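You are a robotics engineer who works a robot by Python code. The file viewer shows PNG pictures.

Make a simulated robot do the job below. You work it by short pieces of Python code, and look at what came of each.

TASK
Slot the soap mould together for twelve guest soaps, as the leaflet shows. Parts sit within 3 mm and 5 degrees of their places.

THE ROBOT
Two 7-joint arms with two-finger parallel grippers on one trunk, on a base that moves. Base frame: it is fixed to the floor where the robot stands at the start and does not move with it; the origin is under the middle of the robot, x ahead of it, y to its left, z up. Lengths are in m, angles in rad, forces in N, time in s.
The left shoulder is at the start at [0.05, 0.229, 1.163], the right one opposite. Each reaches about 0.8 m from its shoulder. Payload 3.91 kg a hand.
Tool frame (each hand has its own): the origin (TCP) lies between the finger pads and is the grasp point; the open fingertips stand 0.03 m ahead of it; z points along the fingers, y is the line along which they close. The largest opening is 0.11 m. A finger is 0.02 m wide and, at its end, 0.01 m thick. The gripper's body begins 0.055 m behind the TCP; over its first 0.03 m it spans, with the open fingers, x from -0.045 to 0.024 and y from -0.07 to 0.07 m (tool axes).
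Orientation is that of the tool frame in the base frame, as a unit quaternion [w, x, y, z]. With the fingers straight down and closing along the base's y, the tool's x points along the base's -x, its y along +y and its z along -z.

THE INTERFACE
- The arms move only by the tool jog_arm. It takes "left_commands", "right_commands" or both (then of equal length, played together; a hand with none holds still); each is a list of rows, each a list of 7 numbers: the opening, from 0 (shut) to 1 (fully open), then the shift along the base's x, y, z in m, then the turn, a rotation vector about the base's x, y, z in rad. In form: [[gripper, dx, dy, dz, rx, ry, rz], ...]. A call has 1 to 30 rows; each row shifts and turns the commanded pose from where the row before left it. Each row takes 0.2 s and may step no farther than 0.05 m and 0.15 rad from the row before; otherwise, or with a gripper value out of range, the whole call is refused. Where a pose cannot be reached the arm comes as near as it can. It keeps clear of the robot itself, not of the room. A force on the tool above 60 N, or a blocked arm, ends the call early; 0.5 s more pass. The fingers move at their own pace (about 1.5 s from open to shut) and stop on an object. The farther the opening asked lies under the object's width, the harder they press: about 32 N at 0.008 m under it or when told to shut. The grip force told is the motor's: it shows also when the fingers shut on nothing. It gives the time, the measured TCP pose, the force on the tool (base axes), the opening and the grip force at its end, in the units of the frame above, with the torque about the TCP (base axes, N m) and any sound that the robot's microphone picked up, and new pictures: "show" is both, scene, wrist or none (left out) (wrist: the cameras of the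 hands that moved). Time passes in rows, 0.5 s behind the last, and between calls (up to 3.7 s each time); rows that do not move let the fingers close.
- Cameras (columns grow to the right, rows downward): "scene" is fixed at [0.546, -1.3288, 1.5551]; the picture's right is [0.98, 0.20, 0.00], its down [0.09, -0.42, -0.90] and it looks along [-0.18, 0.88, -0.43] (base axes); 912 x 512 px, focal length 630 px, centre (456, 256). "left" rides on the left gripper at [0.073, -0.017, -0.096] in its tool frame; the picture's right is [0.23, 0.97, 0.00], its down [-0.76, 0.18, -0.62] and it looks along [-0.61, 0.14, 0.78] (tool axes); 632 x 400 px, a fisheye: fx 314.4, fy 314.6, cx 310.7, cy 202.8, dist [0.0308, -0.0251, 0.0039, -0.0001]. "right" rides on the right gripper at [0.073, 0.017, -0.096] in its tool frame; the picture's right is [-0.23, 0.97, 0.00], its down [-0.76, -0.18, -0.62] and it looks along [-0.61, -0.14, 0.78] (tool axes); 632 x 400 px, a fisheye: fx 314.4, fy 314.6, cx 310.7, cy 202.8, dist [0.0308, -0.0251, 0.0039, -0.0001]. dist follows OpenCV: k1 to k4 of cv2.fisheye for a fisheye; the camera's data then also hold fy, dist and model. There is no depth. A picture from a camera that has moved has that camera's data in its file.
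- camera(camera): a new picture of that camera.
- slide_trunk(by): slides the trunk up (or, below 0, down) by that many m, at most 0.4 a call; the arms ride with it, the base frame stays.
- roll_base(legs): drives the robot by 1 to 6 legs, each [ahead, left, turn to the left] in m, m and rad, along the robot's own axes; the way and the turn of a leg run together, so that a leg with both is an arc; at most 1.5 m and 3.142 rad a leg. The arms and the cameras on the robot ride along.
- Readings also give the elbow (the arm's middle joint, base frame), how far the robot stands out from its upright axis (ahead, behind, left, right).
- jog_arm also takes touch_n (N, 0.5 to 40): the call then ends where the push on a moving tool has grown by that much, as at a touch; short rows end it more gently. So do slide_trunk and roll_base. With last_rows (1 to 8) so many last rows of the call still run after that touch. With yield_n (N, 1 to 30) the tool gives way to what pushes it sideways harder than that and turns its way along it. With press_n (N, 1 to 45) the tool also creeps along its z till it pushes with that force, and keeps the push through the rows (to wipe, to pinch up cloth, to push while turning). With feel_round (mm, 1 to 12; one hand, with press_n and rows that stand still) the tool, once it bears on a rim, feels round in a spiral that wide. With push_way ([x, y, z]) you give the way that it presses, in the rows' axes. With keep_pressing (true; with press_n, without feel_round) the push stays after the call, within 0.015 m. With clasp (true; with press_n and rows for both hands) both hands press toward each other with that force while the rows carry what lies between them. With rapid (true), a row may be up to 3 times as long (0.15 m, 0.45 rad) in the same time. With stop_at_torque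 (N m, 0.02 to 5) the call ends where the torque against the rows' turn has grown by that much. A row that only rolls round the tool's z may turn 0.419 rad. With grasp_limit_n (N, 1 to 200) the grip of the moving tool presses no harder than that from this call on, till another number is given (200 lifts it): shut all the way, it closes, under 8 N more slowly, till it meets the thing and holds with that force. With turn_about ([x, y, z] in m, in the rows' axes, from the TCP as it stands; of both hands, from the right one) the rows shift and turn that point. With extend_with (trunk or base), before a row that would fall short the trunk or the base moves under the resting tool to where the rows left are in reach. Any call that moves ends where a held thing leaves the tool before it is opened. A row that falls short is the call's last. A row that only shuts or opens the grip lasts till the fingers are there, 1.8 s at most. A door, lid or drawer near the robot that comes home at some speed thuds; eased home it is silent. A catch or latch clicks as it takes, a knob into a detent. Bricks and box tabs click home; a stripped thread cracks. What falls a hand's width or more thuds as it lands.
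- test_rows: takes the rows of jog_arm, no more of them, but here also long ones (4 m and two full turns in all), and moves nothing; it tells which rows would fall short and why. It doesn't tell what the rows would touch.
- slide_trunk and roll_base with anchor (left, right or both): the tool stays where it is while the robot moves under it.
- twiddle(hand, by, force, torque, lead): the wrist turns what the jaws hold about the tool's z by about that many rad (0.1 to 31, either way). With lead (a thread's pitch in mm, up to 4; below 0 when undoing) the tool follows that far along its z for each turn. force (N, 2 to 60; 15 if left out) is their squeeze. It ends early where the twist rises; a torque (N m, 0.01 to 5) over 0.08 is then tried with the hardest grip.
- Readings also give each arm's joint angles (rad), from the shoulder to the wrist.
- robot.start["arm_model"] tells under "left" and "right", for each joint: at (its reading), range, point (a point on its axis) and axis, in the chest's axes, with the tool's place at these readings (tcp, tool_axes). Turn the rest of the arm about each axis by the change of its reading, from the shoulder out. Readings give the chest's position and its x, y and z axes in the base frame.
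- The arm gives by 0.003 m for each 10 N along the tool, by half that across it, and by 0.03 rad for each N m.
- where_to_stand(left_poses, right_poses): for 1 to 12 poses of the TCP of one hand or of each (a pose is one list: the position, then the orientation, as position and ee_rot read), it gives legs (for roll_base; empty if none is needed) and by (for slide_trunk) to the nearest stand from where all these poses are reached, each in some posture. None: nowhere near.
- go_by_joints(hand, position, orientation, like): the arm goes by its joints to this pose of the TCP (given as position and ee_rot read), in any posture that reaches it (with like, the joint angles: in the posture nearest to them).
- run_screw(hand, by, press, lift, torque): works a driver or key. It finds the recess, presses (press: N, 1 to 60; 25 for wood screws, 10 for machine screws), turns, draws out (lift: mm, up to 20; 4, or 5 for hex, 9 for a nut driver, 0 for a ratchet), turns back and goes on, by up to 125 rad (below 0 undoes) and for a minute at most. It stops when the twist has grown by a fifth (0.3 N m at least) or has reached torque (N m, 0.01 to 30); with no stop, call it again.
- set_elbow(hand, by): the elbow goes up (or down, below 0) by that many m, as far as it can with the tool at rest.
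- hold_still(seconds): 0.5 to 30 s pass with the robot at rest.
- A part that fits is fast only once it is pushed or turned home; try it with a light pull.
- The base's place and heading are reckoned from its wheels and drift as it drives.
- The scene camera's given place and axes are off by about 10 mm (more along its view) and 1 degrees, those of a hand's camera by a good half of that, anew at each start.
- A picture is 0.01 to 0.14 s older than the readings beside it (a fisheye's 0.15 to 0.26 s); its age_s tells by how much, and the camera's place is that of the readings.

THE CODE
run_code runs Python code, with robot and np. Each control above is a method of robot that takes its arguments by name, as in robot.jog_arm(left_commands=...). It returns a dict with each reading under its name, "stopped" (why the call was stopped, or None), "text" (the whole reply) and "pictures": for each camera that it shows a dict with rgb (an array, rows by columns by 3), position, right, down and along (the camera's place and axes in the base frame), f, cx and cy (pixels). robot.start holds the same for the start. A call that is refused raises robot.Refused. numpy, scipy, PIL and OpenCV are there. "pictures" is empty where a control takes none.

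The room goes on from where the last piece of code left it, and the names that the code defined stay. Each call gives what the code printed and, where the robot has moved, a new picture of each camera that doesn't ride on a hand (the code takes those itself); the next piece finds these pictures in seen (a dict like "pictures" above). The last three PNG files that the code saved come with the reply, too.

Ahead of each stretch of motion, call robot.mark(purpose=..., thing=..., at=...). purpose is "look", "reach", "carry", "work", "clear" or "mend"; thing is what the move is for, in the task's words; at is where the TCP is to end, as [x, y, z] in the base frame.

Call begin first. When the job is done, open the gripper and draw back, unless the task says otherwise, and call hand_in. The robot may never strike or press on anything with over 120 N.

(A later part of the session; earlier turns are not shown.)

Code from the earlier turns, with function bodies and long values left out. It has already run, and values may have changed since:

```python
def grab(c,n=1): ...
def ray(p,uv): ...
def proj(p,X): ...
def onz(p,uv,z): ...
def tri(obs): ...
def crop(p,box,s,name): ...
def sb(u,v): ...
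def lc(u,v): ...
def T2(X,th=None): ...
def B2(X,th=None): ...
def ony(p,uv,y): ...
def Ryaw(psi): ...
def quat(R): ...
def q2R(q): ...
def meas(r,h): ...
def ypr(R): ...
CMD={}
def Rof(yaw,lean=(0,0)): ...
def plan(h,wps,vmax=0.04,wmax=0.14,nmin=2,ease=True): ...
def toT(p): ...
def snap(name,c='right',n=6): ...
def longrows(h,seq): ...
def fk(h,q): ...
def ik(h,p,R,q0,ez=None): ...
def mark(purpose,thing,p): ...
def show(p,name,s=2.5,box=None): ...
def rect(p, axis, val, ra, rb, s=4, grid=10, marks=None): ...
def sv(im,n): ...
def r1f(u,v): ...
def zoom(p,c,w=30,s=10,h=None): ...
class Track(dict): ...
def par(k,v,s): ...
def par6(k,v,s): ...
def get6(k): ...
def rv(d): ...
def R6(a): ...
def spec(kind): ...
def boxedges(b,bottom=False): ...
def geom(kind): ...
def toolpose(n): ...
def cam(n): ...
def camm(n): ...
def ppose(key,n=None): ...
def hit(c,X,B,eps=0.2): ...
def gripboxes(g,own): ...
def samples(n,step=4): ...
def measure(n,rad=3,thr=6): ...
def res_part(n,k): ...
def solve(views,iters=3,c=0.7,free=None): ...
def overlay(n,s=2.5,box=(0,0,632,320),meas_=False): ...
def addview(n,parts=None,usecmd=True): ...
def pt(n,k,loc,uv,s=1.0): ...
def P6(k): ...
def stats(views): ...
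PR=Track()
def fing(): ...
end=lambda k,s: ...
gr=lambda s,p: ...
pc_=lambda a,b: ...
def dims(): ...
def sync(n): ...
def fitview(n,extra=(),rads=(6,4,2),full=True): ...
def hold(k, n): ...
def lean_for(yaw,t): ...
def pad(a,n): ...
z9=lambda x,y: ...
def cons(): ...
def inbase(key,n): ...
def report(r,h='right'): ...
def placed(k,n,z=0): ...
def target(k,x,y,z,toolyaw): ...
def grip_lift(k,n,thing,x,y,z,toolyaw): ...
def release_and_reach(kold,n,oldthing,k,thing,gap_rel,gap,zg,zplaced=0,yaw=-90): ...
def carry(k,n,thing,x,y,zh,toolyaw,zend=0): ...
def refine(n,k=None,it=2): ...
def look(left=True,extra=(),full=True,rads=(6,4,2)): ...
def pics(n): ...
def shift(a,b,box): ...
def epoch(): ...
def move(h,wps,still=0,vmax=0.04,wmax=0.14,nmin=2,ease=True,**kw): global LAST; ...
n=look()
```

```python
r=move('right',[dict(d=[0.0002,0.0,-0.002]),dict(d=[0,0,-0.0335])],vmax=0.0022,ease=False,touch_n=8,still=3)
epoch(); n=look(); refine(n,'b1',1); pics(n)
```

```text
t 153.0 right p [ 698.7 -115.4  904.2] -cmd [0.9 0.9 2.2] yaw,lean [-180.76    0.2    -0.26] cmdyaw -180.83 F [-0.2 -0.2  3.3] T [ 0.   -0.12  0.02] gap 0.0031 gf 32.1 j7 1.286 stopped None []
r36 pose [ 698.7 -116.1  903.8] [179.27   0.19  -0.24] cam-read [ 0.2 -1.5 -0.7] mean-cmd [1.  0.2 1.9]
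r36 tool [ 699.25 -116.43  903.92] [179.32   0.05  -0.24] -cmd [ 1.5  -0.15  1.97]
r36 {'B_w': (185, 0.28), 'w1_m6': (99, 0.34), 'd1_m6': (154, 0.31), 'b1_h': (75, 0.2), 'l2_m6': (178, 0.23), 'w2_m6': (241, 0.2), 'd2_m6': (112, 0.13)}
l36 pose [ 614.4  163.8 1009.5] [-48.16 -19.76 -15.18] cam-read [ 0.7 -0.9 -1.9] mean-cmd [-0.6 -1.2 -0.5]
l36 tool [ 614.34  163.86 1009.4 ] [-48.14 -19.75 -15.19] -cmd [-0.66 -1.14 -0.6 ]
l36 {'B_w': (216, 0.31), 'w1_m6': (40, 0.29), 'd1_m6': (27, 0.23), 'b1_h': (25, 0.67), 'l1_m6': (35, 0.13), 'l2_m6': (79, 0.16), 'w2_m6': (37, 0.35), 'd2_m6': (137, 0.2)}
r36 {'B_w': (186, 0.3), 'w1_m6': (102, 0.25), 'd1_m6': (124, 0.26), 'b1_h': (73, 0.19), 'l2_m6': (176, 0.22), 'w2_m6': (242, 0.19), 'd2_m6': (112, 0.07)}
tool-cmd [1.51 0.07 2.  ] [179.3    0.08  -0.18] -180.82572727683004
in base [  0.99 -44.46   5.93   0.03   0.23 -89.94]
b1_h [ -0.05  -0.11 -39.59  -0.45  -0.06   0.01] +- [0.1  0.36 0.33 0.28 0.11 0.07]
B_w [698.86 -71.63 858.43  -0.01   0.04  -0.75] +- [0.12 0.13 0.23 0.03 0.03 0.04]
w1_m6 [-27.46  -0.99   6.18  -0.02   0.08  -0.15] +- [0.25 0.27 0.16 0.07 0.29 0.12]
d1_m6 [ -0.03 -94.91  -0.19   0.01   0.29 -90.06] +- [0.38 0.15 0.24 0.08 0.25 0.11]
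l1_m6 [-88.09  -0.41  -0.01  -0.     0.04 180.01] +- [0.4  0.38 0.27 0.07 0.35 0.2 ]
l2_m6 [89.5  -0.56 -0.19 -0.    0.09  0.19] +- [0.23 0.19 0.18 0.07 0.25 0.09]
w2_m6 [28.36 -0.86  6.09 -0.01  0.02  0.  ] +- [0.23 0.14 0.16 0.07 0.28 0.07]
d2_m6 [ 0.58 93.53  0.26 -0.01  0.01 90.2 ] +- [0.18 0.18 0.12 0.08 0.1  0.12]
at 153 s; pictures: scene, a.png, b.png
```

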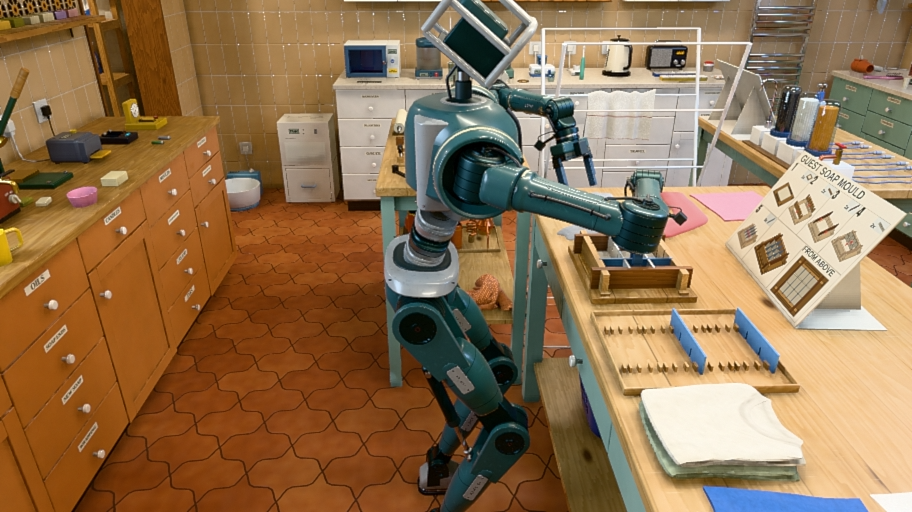

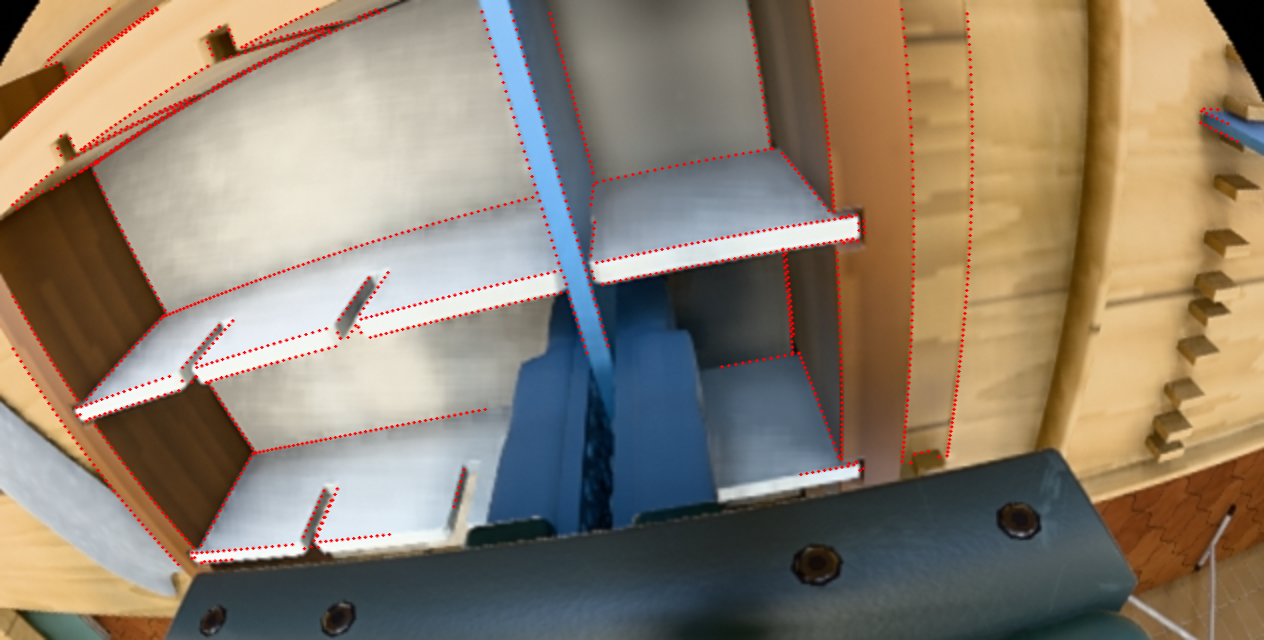

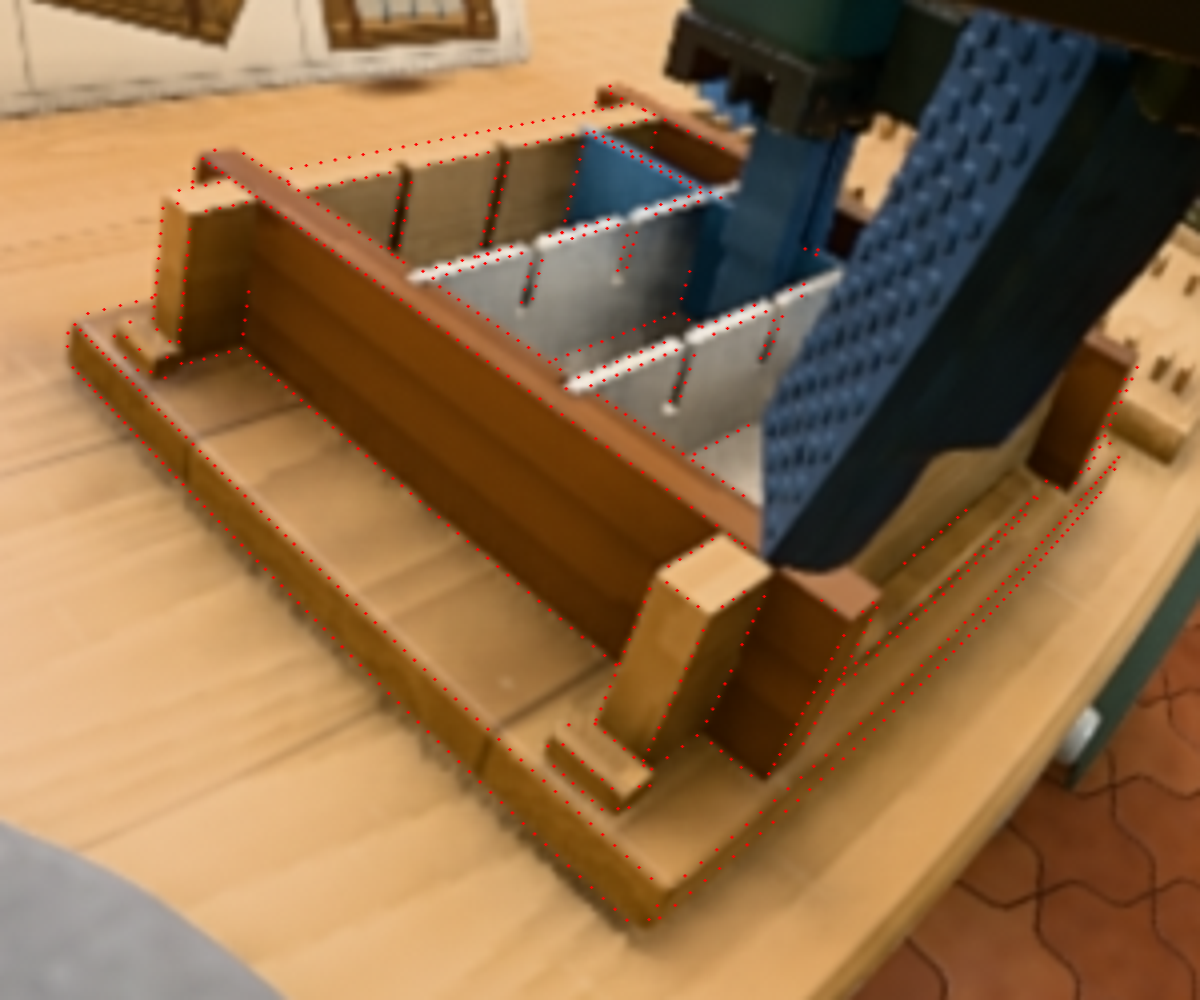

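```python
n=release_and_reach('b1',n,'blue strip','b2','second blue strip',0.016,0.016,39.5,zplaced=6.1)
sv(overlay(n,2),'a.png')
```

```text
t 153.6 right p [ 697.9 -116.6  900.6] -cmd [ 0.1 -0.4 -1.4] yaw,lean [-180.76    0.2    -0.26] cmdyaw -180.83 F [ 0.2 -0.6  1.4] T [-0.01  0.02 -0.02] gap 0.0162 gf 0.0 j7 1.29 stopped None []
t 157.3 right p [ 723.8 -398.   932. ] -cmd [ 3.7 -1.1  0. ] yaw,lean [-90.75   0.27   0.21] cmdyaw -90.77 F [-0.3 -0.2  0.2] T [ 0.   -0.03  0.02] gap 0.0162 gf 0.0 j7 -1.004 stopped None []
r37 pose [ 723.5 -397.8  931.1] [-90.79   0.29   0.24] cam-read [-0.6  0.3 -1.9] mean-cmd [ 3.4 -0.9 -0.9]
r37 tool [ 723.18 -397.46  932.05] [-90.65   0.28   0.19] -cmd [ 3.09 -0.55  0.05]
r37 {'b2_r': (134, 0.15), 'b3_r': (179, 0.08)}
b2_r [ 720.13 -396.97    0.03   -0.      0.14   -0.78] +- [0.17 0.2  0.04 0.03 0.1  0.04]
at 157 s; pictures: scene, a.png
```

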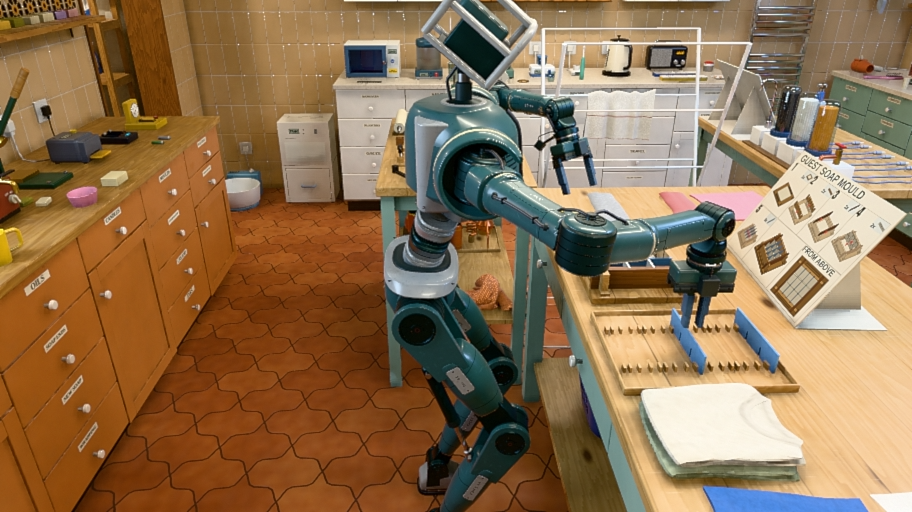

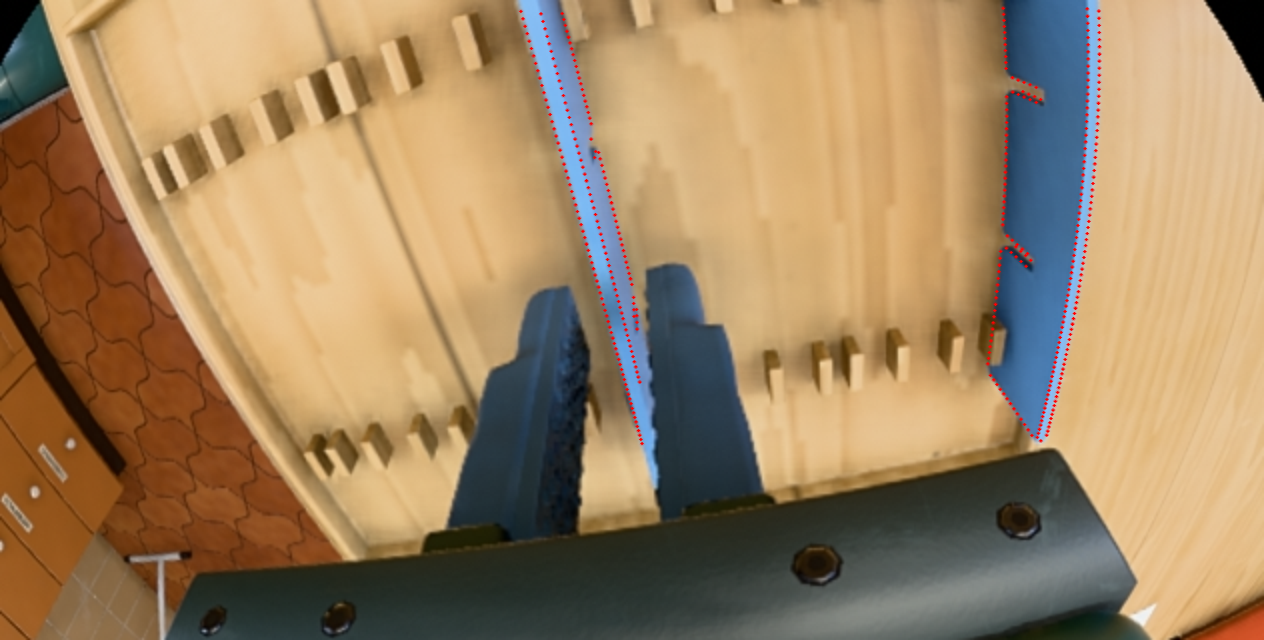

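```python
CMD['right']['p'][0]+=0.0015
a=get6('b2_r'); tg=np.array([a[0],a[1],PR['zr']+39.5])/1000
r=move('right',[dict(p=[tg[0],tg[1],0.921]),dict(p=tg)],vmax=0.012,still=4)
n=look(False); P6('b2_r')
```

```text
t 159.4 right p [ 719.4 -397.7  881.9] -cmd [-0.7 -0.8 -0.3] yaw,lean [-90.84   0.2    0.3 ] cmdyaw -90.77 F [-0.  -0.3 -0.2] T [-0.01 -0.01  0.03] gap 0.0162 gf 0.0 j7 -1.004 stopped None []
r38 pose [ 719.2 -397.9  882. ] [-90.8    0.22   0.24] cam-read [-0.5 -0.3  0.1] mean-cmd [-1.  -0.9 -0.2]
r38 tool [ 720.01 -397.92  880.97] [-90.82   0.23   0.34] -cmd [-0.12 -0.95 -1.24]
r38 {'b2_r': (147, 0.15), 'b3_r': (146, 0.14)}
b2_r [ 720.06 -396.96    0.02   -0.      0.13   -0.78] +- [0.16 0.2  0.04 0.03 0.1  0.04]
at 159 s; pictures: scene
```

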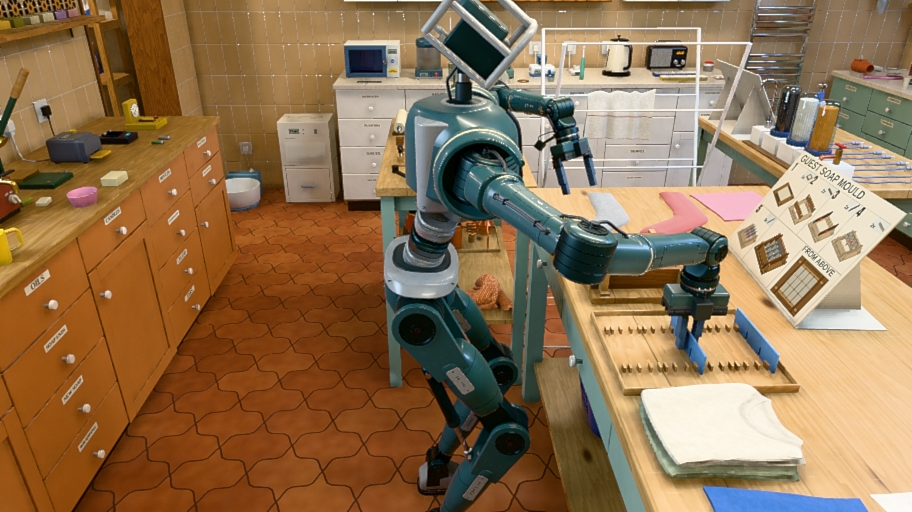

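```python
n=carry('b2',n,'second blue strip',0.5,-0.5,54,-180.0,zend=6)
refine(n,'b2',2)
```

```text
t 160.0 right p [ 719.5 -397.6  881.8] -cmd [-0.7 -0.7 -0.4] yaw,lean [-90.84   0.2    0.3 ] cmdyaw -90.77 F [ 0.1 -0.2 -0. ] T [ 0.01  0.01 -0.03] gap 0.0031 gf 32.1 j7 -1.004 stopped None []
held b2 [  0.26   0.81 -38.14] [-0.24 -0.22  0.03]
t 161.3 right p [ 718.2 -396.1  896.7] -cmd [-2.   0.9 -0.5] yaw,lean [-90.84   0.2    0.3 ] cmdyaw -90.77 F [-0.2  0.1  0.1] T [ 0.01 -0.01  0.01] gap 0.0034 gf 31.3 j7 -0.998 stopped None []
t 165.4 right p [697.1 -73.4 955.2] -cmd [-1.5 -1.2 -1.4] yaw,lean [-180.76    0.37    0.18] cmdyaw -180.76 F [ 0.3 -0.4 -0.2] T [-0.01  0.    0.  ] gap 0.0034 gf 31.9 j7 1.356 stopped None []
t 167.1 right p [697.7 -72.2 950. ] -cmd [-0.9 -0.  -0.6] yaw,lean [-180.64    0.37    0.19] cmdyaw -180.76 F [-0.   0.1 -0.3] T [-0.    0.03  0.01] gap 0.0034 gf 31.7 j7 1.354 stopped None []
r39 pose [697.6 -72.6 950.1] [179.36   0.33   0.08] cam-read [-0.3 -0.8  0.2] mean-cmd [-1.  -0.5 -0.5]
r39 tool [697.32 -72.42 950.09] [179.43   0.23   0.14] -cmd [-1.27 -0.3  -0.48]
r39 {'B_w': (149, 0.25), 'w1_m6': (123, 0.19), 'd1_m6': (124, 0.19), 'b1_m': (153, 0.19), 'l1_m6': (39, 0.23), 'b2_h': (100, 0.17), 'l2_m6': (66, 0.27), 'w2_m6': (174, 0.18), 'd2_m6': (165, 0.13)}
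l39 pose [ 614.6  163.8 1009.5] [-48.16 -19.75 -15.17] cam-read [ 0.6 -1.  -1.9] mean-cmd [-0.4 -1.2 -0.5]
l39 tool [ 614.64  163.84 1009.44] [-48.14 -19.74 -15.18] -cmd [-0.36 -1.16 -0.56]
l39 {'B_w': (236, 0.31), 'w1_m6': (37, 0.18), 'd1_m6': (17, 0.55), 'b1_m': (4, 0.29), 'l1_m6': (33, 0.17), 'b2_h': (72, 0.45), 'l2_m6': (65, 0.15), 'w2_m6': (32, 0.34), 'd2_m6': (136, 0.18)}
in base [ -1.01  -0.8   53.31   0.33   0.46 -89.86]
b2_h [ -0.02   0.71 -38.29  -0.34  -0.02  -0.  ] +- [0.1  0.36 0.36 0.3  0.12 0.07]
B_w [698.88 -71.64 858.45  -0.01   0.04  -0.76] +- [0.11 0.12 0.22 0.03 0.03 0.04]
b1_m [  0.99 -44.69   5.97   0.02   0.09 -90.03] +- [0.5  0.13 0.29 0.1  0.45 0.1 ]
r39 {'B_w': (147, 0.23), 'w1_m6': (125, 0.19), 'd1_m6': (123, 0.13), 'b1_m': (159, 0.23), 'l1_m6': (35, 0.17), 'b2_h': (100, 0.17), 'l2_m6': (69, 0.18), 'w2_m6': (178, 0.17), 'd2_m6': (164, 0.09)}
tool-cmd [-1.28 -0.54 -0.51] [179.39   0.35   0.16] -180.75501742459855
in base [ -1.    -0.8   53.31   0.34   0.46 -89.86]
b2_h [ -0.02   0.71 -38.29  -0.34  -0.02  -0.  ] +- [0.1  0.36 0.36 0.3  0.12 0.07]
B_w [698.88 -71.64 858.46  -0.01   0.04  -0.76] +- [0.11 0.12 0.22 0.03 0.03 0.04]
w1_m6 [-27.47  -0.61   6.28  -0.04   0.15  -0.09] +- [0.22 0.2  0.14 0.07 0.27 0.08]
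d1_m6 [  0.16 -94.81  -0.15   0.01   0.21 -90.08] +- [0.23 0.14 0.21 0.08 0.21 0.1 ]
b1_m [  1.   -44.7    5.97   0.01   0.07 -90.03] +- [0.5  0.13 0.29 0.1  0.45 0.1 ]
l1_m6 [-88.22  -0.46   0.12  -0.03  -0.07 179.88] +- [0.29 0.27 0.23 0.07 0.31 0.12]
l2_m6 [89.5  -0.49 -0.13  0.02  0.04  0.22] +- [0.22 0.15 0.16 0.07 0.24 0.07]
w2_m6 [28.35 -0.77  6.21 -0.01  0.07 -0.03] +- [0.21 0.11 0.15 0.07 0.26 0.05]
d2_m6 [ 0.6  93.46  0.31 -0.03  0.05 90.12] +- [0.14 0.13 0.1  0.08 0.07 0.07]
at 167 s; pictures: scene, a.png, b.png
```

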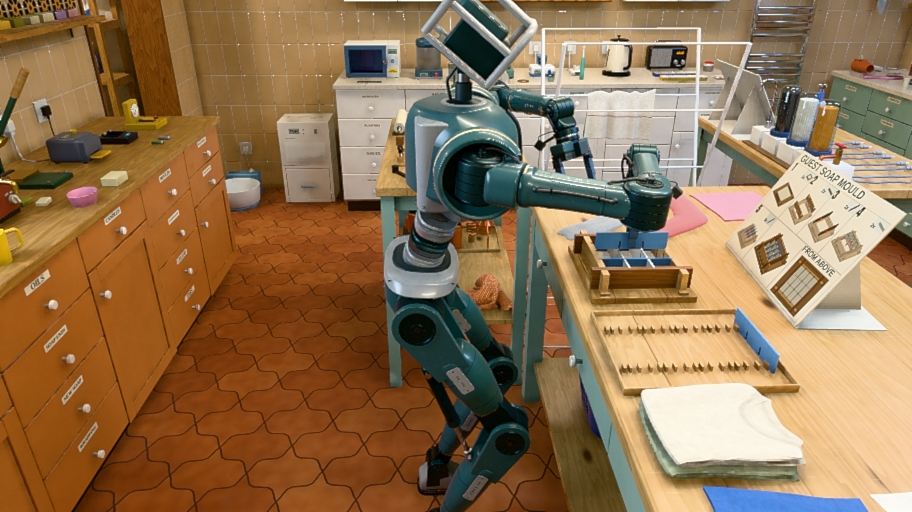

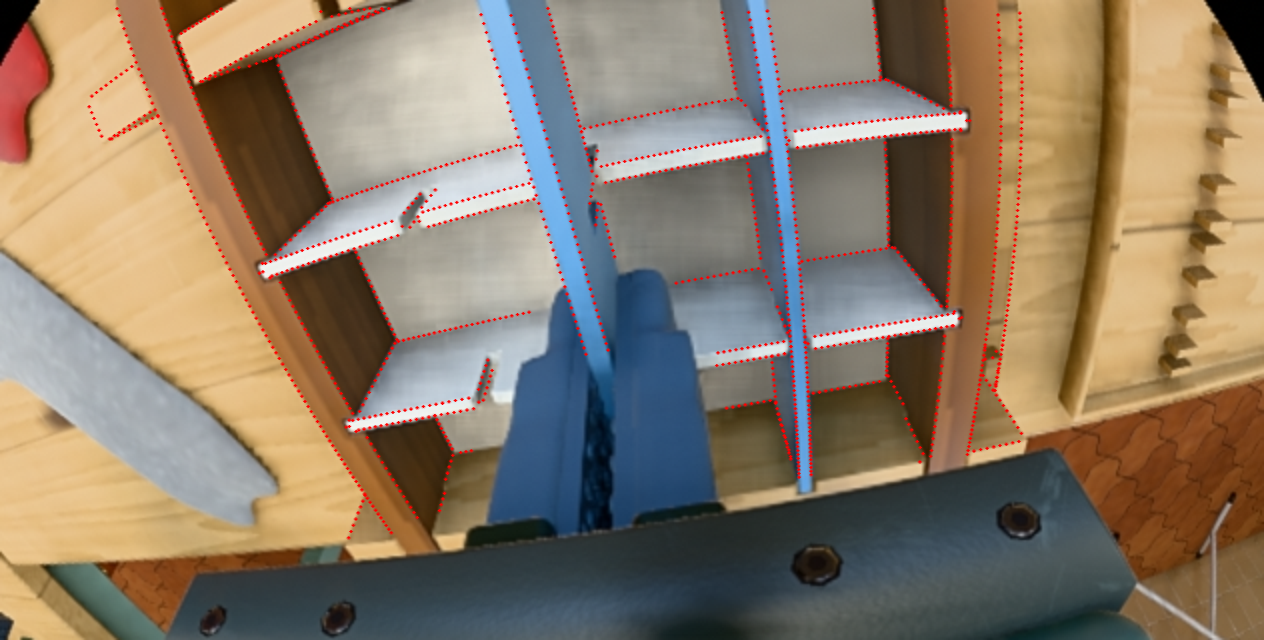

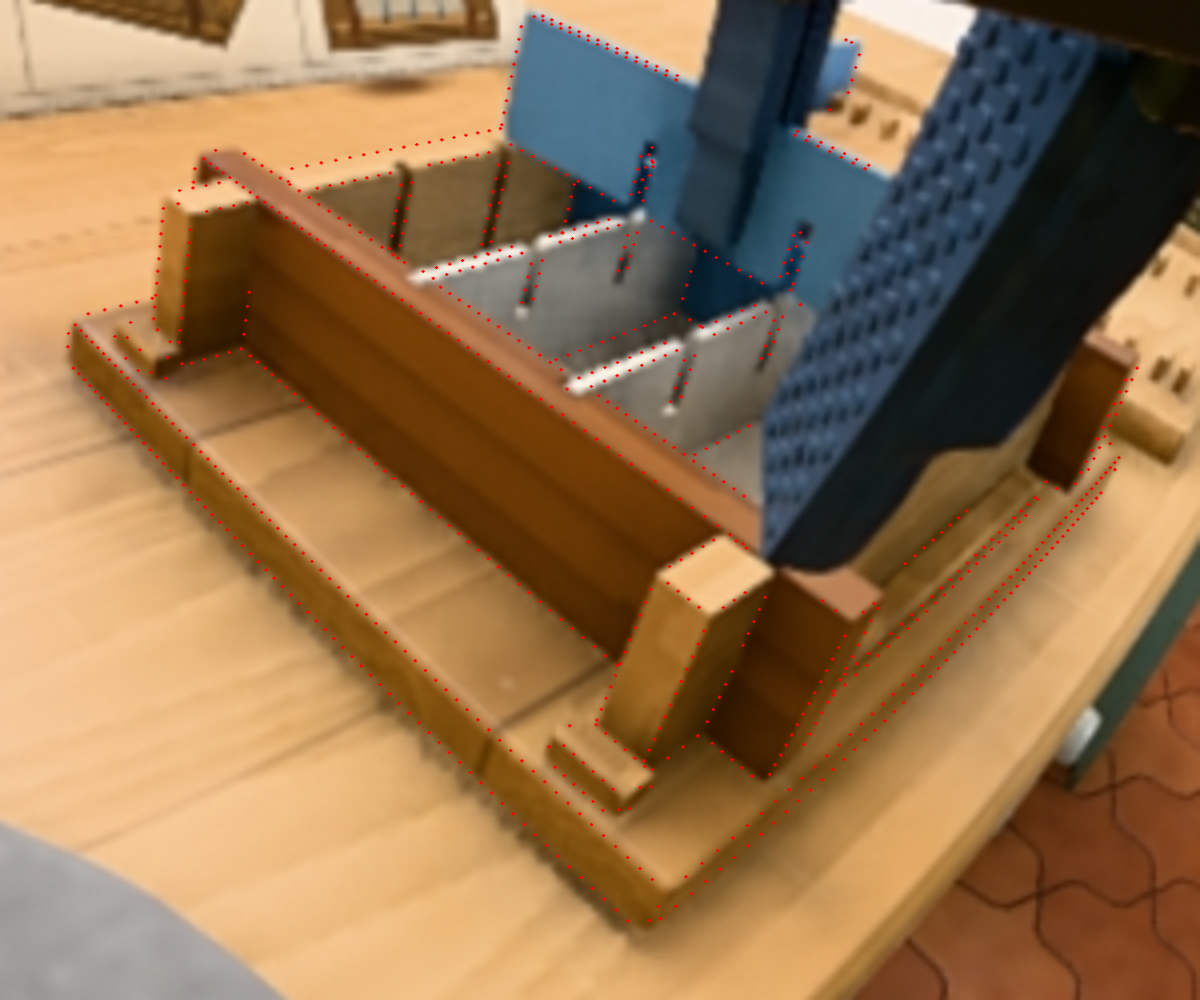

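```python
r=move('right',[dict(d=[0.0013,0.0002,-0.0015],dyaw=-0.1),dict(d=[0,0,-0.012])],vmax=0.0016,ease=False,touch_n=3,still=3)
epoch(); n=look(); refine(n,'b2',1)
```

```text
t 169.7 right p [698.5 -71.6 935.2] -cmd [-1.4  0.3 -1.9] yaw,lean [-180.64    0.37    0.19] cmdyaw -180.86 F [ 0.2  0.4 -0.6] T [-0.04  0.01 -0.04] gap 0.0034 gf 32.4 j7 1.347 stopped None []
r40 pose [698.  -72.3 935.1] [179.34   0.33   0.16] cam-read [-1.  -1.3 -0.2] mean-cmd [-1.9 -0.3 -2. ]
r40 tool [698.52 -72.49 934.97] [179.34   0.3    0.15] -cmd [-1.36 -0.57 -2.1 ]
r40 {'B_w': (147, 0.35), 'w1_m7': (134, 0.19), 'd1_m7': (124, 0.1), 'b1_m7': (149, 0.27), 'l1_m7': (13, 0.41), 'b2_h': (95, 0.18), 'l2_m7': (97, 0.32), 'w2_m7': (202, 0.2), 'd2_m7': (171, 0.14)}
l40 pose [ 614.6  163.8 1009.5] [-48.16 -19.76 -15.17] cam-read [ 0.6 -1.  -1.9] mean-cmd [-0.4 -1.2 -0.5]
l40 tool [ 614.6   163.91 1009.36] [-48.14 -19.76 -15.17] -cmd [-0.4  -1.09 -0.64]
l40 {'B_w': (231, 0.3), 'w1_m7': (35, 0.19), 'd1_m7': (32, 0.4), 'b1_m7': (1, 0.7), 'l1_m7': (33, 0.17), 'b2_h': (58, 0.59), 'l2_m7': (62, 0.17), 'w2_m7': (32, 0.32), 'd2_m7': (135, 0.21)}
r40 {'B_w': (150, 0.26), 'w1_m7': (133, 0.18), 'd1_m7': (124, 0.09), 'b1_m7': (152, 0.23), 'l1_m7': (16, 0.14), 'b2_h': (95, 0.16), 'l2_m7': (92, 0.14), 'w2_m7': (200, 0.17), 'd2_m7': (171, 0.09)}
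tool-cmd [-1.43 -0.52 -2.03] [179.35   0.34   0.14] -180.85501742459854
in base [  0.11  -0.57  38.08   0.31   0.45 -89.9 ]
b2_h [ -0.04   0.65 -38.48  -0.35  -0.04  -0.01] +- [0.1  0.34 0.32 0.28 0.12 0.07]
B_w [698.87 -71.62 858.48  -0.01   0.04  -0.75] +- [0.11 0.12 0.22 0.03 0.03 0.04]
w1_m7 [-27.51  -0.49   6.35  -0.01   0.12  -0.09] +- [0.26 0.23 0.17 0.07 0.31 0.09]
d1_m7 [  0.15 -94.77  -0.05   0.     0.15 -90.14] +- [0.25 0.18 0.23 0.08 0.22 0.14]
b1_m7 [  1.   -44.73   5.85   0.     0.08 -89.96] +- [0.49 0.13 0.29 0.08 0.38 0.1 ]
l1_m7 [-88.2   -0.6    0.02   0.     0.01 179.94] +- [0.35 0.32 0.26 0.07 0.35 0.17]
l2_m7 [89.35 -0.52 -0.12  0.01 -0.08  0.14] +- [0.3  0.18 0.2  0.07 0.3  0.15]
w2_m7 [28.28 -0.62  6.23 -0.01  0.04 -0.05] +- [0.26 0.17 0.2  0.08 0.31 0.06]
d2_m7 [ 0.51 93.5   0.28 -0.03  0.06 90.14] +- [0.19 0.15 0.12 0.08 0.09 0.09]
at 170 s; pictures: scene
```

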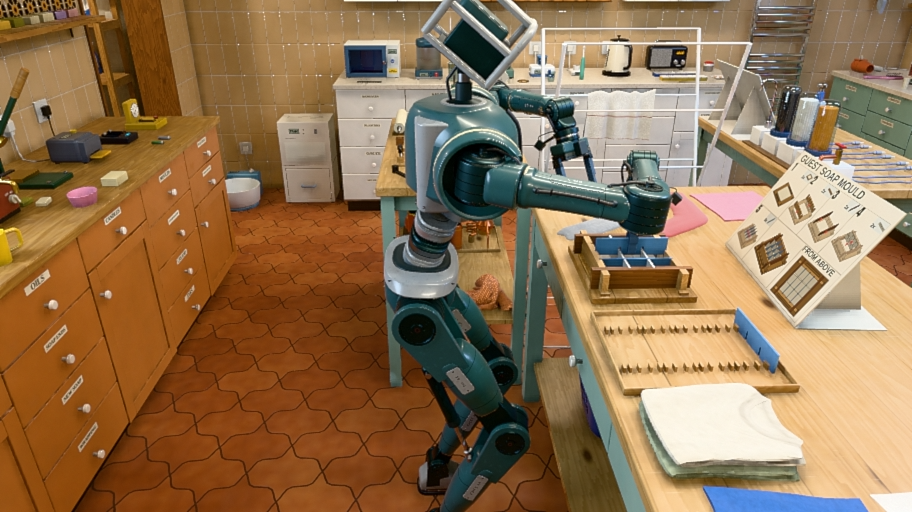

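```python
r=move('right',[dict(d=[0,0,-0.0342])],vmax=0.0022,ease=False,touch_n=8,still=3)
n=look(); refine(n,'b2',1); pics(n)
```

```text
t 173.7 right p [699.2 -71.1 903.7] -cmd [-0.7  0.8  0.8] yaw,lean [-180.64    0.34   -0.04] cmdyaw -180.86 F [-3.5 -0.3  1.8] T [ 0.02 -0.04 -0.03] gap 0.0034 gf 31.5 j7 1.339 stopped None []
r41 pose [699.7 -71.7 903.2] [179.36   0.27  -0.04] cam-read [ 1.  -1.2 -1. ] mean-cmd [-0.1  0.2  0.3]
r41 tool [698.82 -72.12 902.87] [179.4    0.25   0.04] -cmd [-1.07 -0.19  0.01]
r41 {'B_w': (87, 0.16), 'w1_m7': (96, 0.31), 'd1_m7': (131, 0.09), 'b1_m7': (137, 0.25), 'b2_h': (78, 0.18), 'l2_m7': (130, 0.33), 'w2_m7': (285, 0.25), 'd2_m7': (155, 0.12)}
l41 pose [ 614.2  163.8 1009.7] [-48.16 -19.76 -15.19] cam-read [ 0.6 -1.  -1.9] mean-cmd [-0.8 -1.2 -0.3]
l41 tool [ 614.17  163.79 1009.51] [-48.18 -19.74 -15.17] -cmd [-0.83 -1.21 -0.49]
l41 {'B_w': (229, 0.25), 'w1_m7': (35, 0.18), 'd1_m7': (17, 0.48), 'b1_m7': (6, 0.58), 'l1_m7': (34, 0.18), 'b2_h': (35, 0.68), 'l2_m7': (60, 0.14), 'w2_m7': (30, 0.39), 'd2_m7': (138, 0.21)}
r41 {'B_w': (87, 0.12), 'w1_m7': (96, 0.22), 'd1_m7': (131, 0.1), 'b1_m7': (122, 0.24), 'b2_h': (67, 0.2), 'l2_m7': (131, 0.24), 'w2_m7': (286, 0.17), 'd2_m7': (155, 0.1)}
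tool-cmd [-0.99 -0.16  0.01] [179.4    0.26   0.04] -180.85501742459854
in base [  0.58  -0.24   5.82   0.21   0.48 -89.86]
b2_h [ -0.06   0.62 -38.56  -0.48  -0.06  -0.02] +- [0.1  0.34 0.3  0.25 0.11 0.06]
B_w [698.9  -71.62 858.49  -0.01   0.04  -0.76] +- [0.11 0.12 0.22 0.03 0.03 0.04]
w1_m7 [-27.56  -0.44   6.28  -0.02   0.24  -0.12] +- [0.23 0.19 0.13 0.07 0.27 0.08]
d1_m7 [  0.12 -94.71   0.     0.     0.18 -90.15] +- [0.21 0.16 0.19 0.08 0.17 0.13]
b1_m7 [  0.97 -44.74   5.74   0.01   0.18 -89.99] +- [0.48 0.12 0.28 0.08 0.35 0.1 ]
l1_m7 [-88.24  -0.57  -0.05   0.     0.06 179.98] +- [0.33 0.3  0.25 0.07 0.32 0.16]
l2_m7 [89.27 -0.54 -0.17  0.03  0.02  0.15] +- [0.25 0.15 0.16 0.07 0.25 0.09]
w2_m7 [28.18 -0.61  6.18 -0.01  0.21 -0.06] +- [0.21 0.13 0.15 0.07 0.25 0.05]
d2_m7 [ 0.57 93.46  0.35 -0.06  0.03 90.13] +- [0.15 0.13 0.1  0.07 0.06 0.07]
at 174 s; pictures: scene, a.png, b.png
```

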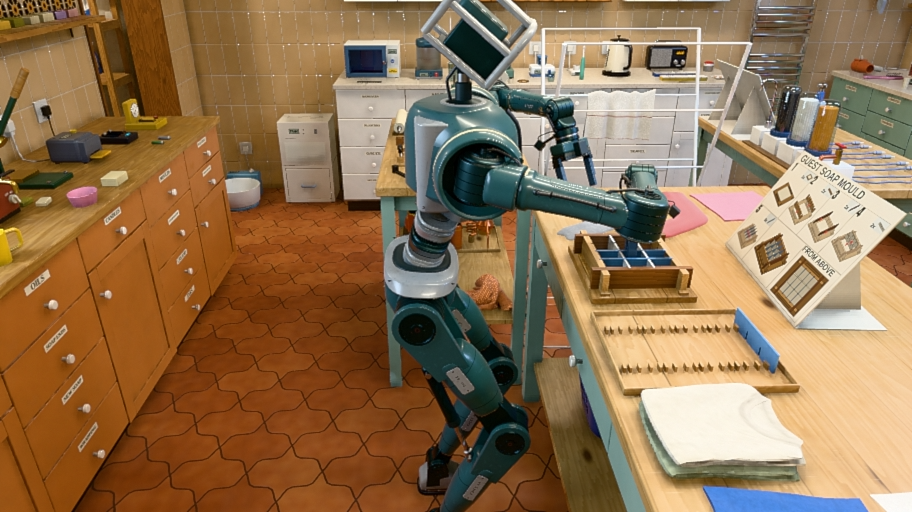

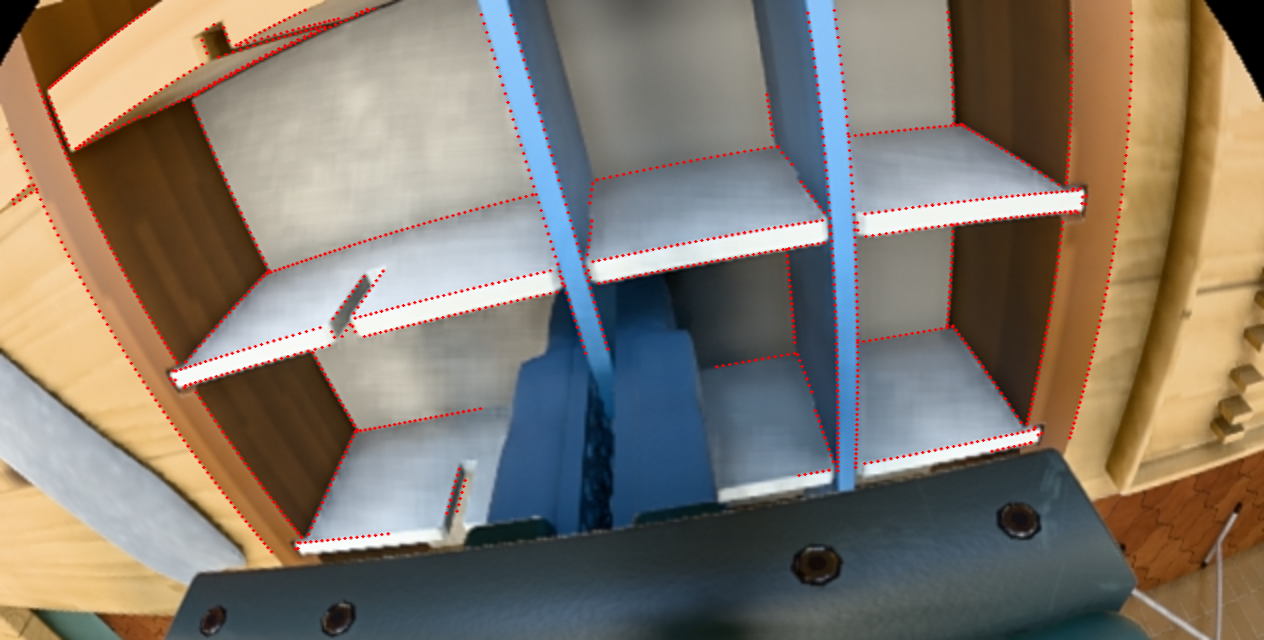

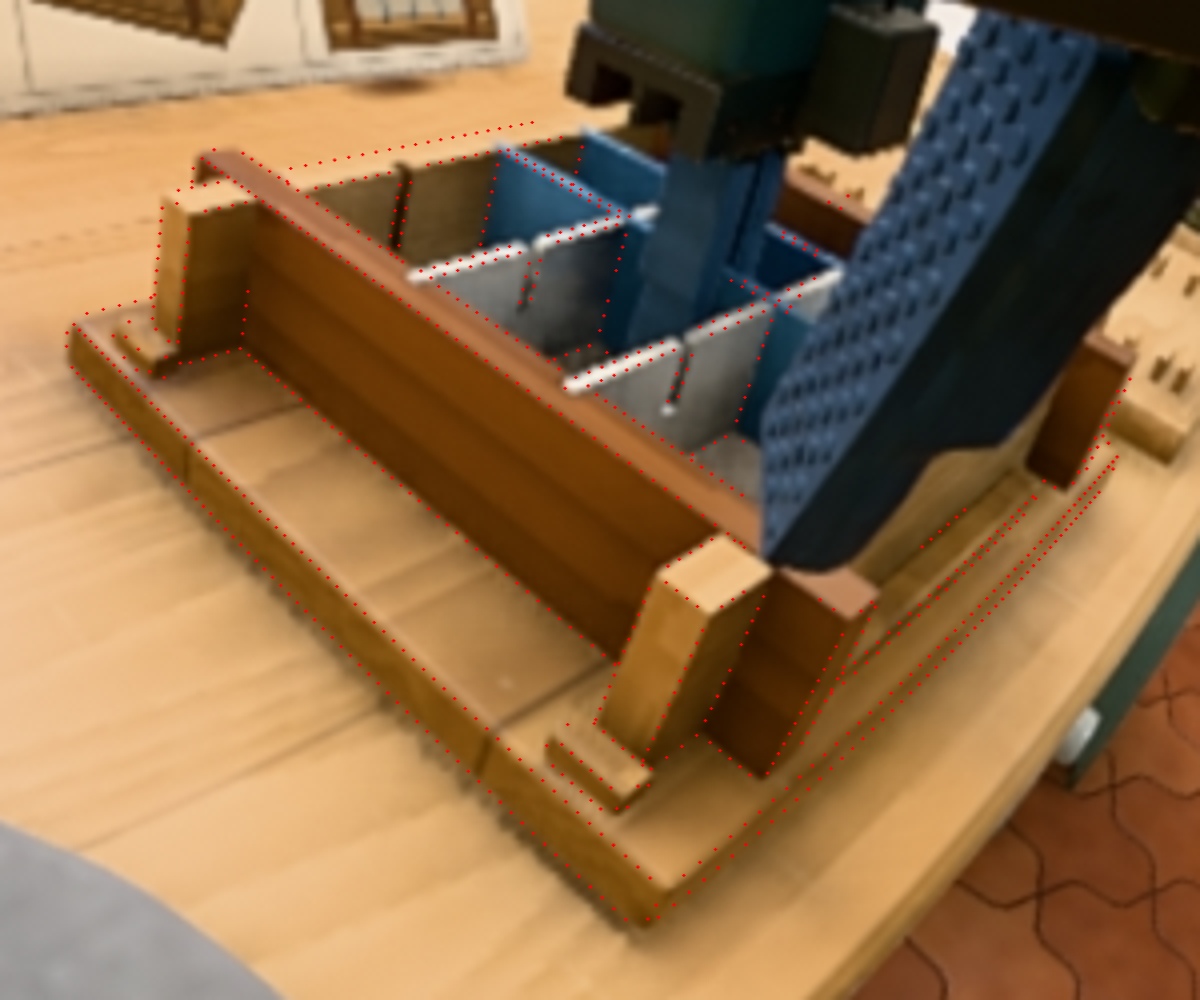

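```python
CMD['right']['p'][0]-=0.0007
n=release_and_reach('b2',n,'second blue strip','b3','third blue strip',0.016,0.017,39.5,zplaced=6.0)
sv(overlay(n,2),'a.png'); P6('V'+n)
```

```text
t 174.7 right p [699.3 -71.2 903.8] -cmd [0.1 0.7 0.9] yaw,lean [-180.64    0.34   -0.04] cmdyaw -180.86 F [-0.2  0.7 -0.1] T [-0.02 -0.01 -0.02] gap 0.0161 gf 0.0 j7 1.34 stopped None []
t 178.7 right p [ 855.3 -398.9  930.5] -cmd [-1.2  0.1 -1.5] yaw,lean [-90.75  -0.14   0.18] cmdyaw -90.83 F [-1.   0.1  0.3] T [ 0.01  0.01 -0.05] gap 0.0161 gf 0.1 j7 -1.311 stopped None []
t 180.8 right p [ 857.9 -399.7  886.9] -cmd [ 1.4 -0.8  4.5] yaw,lean [-91.    -0.04  -0.32] cmdyaw -90.83 F [-2.3 -2.1 10.7] T [-0.06 -0.14  0.01] gap 0.016 gf 0.1 j7 -1.328 stopped None []
r42 pose [ 857.2 -400.6  887.1] [-91.02  -0.01  -0.33] cam-read [-1.3 -1.9  0.4] mean-cmd [ 0.7 -1.7  4.7]
r42 tool [ 857.79 -400.65  887.39] [-91.06  -0.01  -0.32] -cmd [ 1.25 -1.71  5.  ]
r42 {'b3_r': (152, 0.2)}
b3_r [ 856.48 -398.94   -0.03    0.01   -0.02   -0.83] +- [0.21 0.24 0.05 0.04 0.14 0.05]
Vr42 [ 0.57 -0.01  0.31  0.    0.01 -0.03] +- [0.21 0.48 0.46 0.1  0.1  0.06]
at 181 s; pictures: scene, a.png
```

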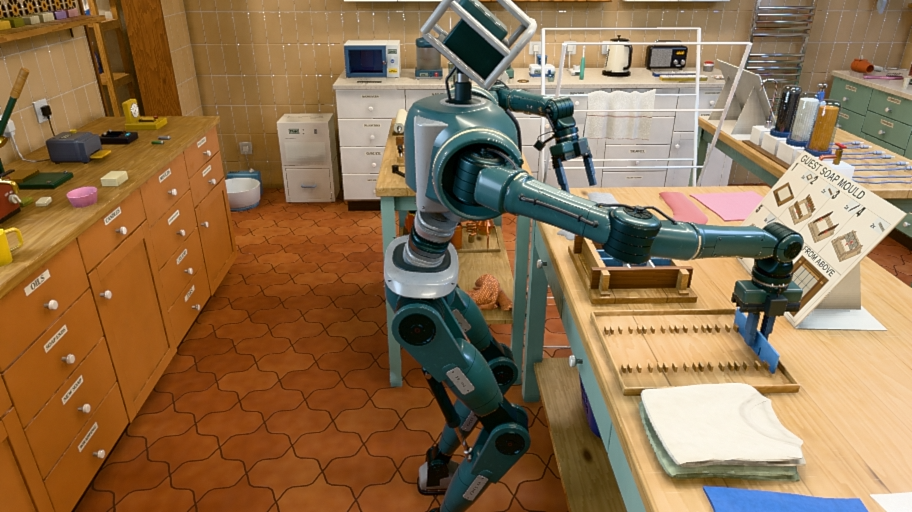

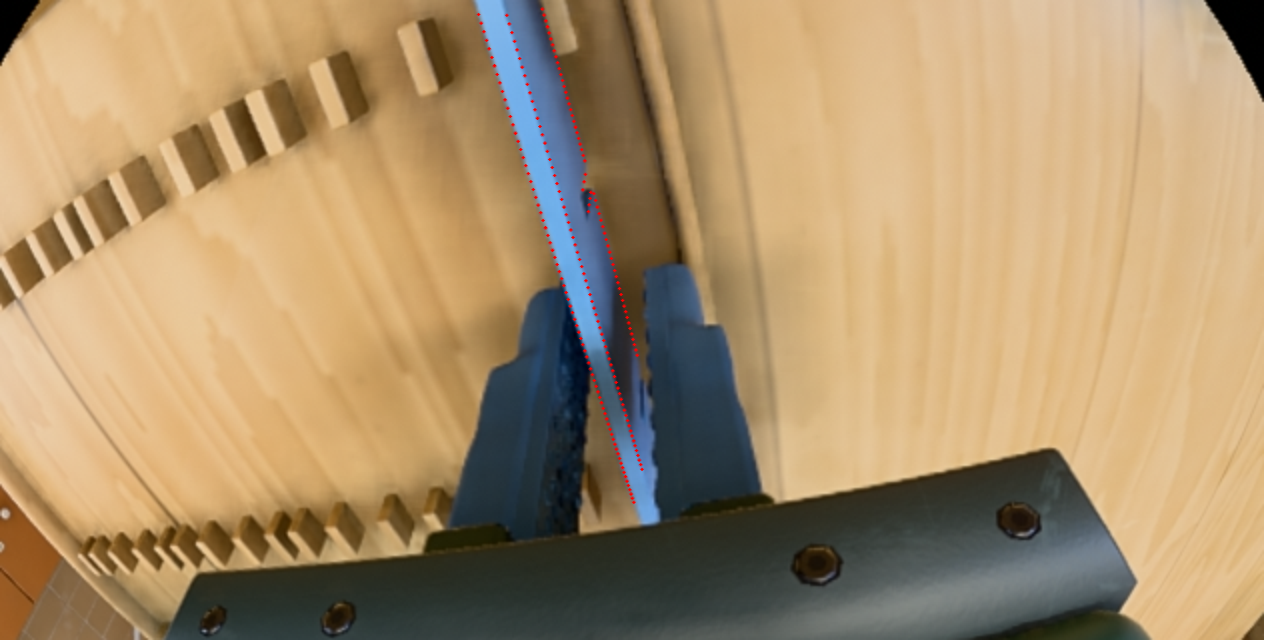

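```python
mark('mend','third blue strip',CMD['right']['p'])
r=move('right',[dict(d=[-0.0003,0,0.006])],nmin=2,ease=False)
r=move('right',[dict(gap=0.009)],nmin=1,ease=False)
r=move('right',[dict(d=[0,0,-0.006])],vmax=0.002,ease=False,touch_n=3,still=4)
n=look(False); sv(overlay(n,2),'a.png')
```

```text
t 181.4 right p [ 857.9 -399.7  887. ] -cmd [ 1.7 -0.8 -1.4] yaw,lean [-91.     0.07  -0.09] cmdyaw -90.83 F [-1.5  1.2  2.8] T [ 0.02  0.01 -0.03] gap 0.016 gf 0.1 j7 -1.328 stopped None []
t 182.0 right p [ 856.  -399.5  887.6] -cmd [-0.2 -0.5 -0.8] yaw,lean [-91.   0.   0.] cmdyaw -90.83 F [-0.3  0.   1.3] T [ 0.01 -0.01 -0.01] gap 0.0099 gf 0.0 j7 -1.33 stopped None []
t 183.8 right p [ 856.1 -397.8  882.8] -cmd [-0.2  1.1  0.4] yaw,lean [-91.   0.   0.] cmdyaw -90.83 F [ 0.2  0.  -0.3] T [-0.01  0.02 -0.03] gap 0.0099 gf 0.0 j7 -1.326 stopped None []
r43 pose [ 855.9 -399.4  882.3] [-91.     0.     0.02] cam-read [-0.4 -3.2 -1. ] mean-cmd [-0.4 -0.5 -0.1]
r43 tool [ 856.53 -399.48  882.33] [-91.04   0.     0.03] -cmd [ 0.29 -0.54 -0.05]
r43 {'b3_r': (120, 0.14)}
at 184 s; pictures: scene, a.png
```

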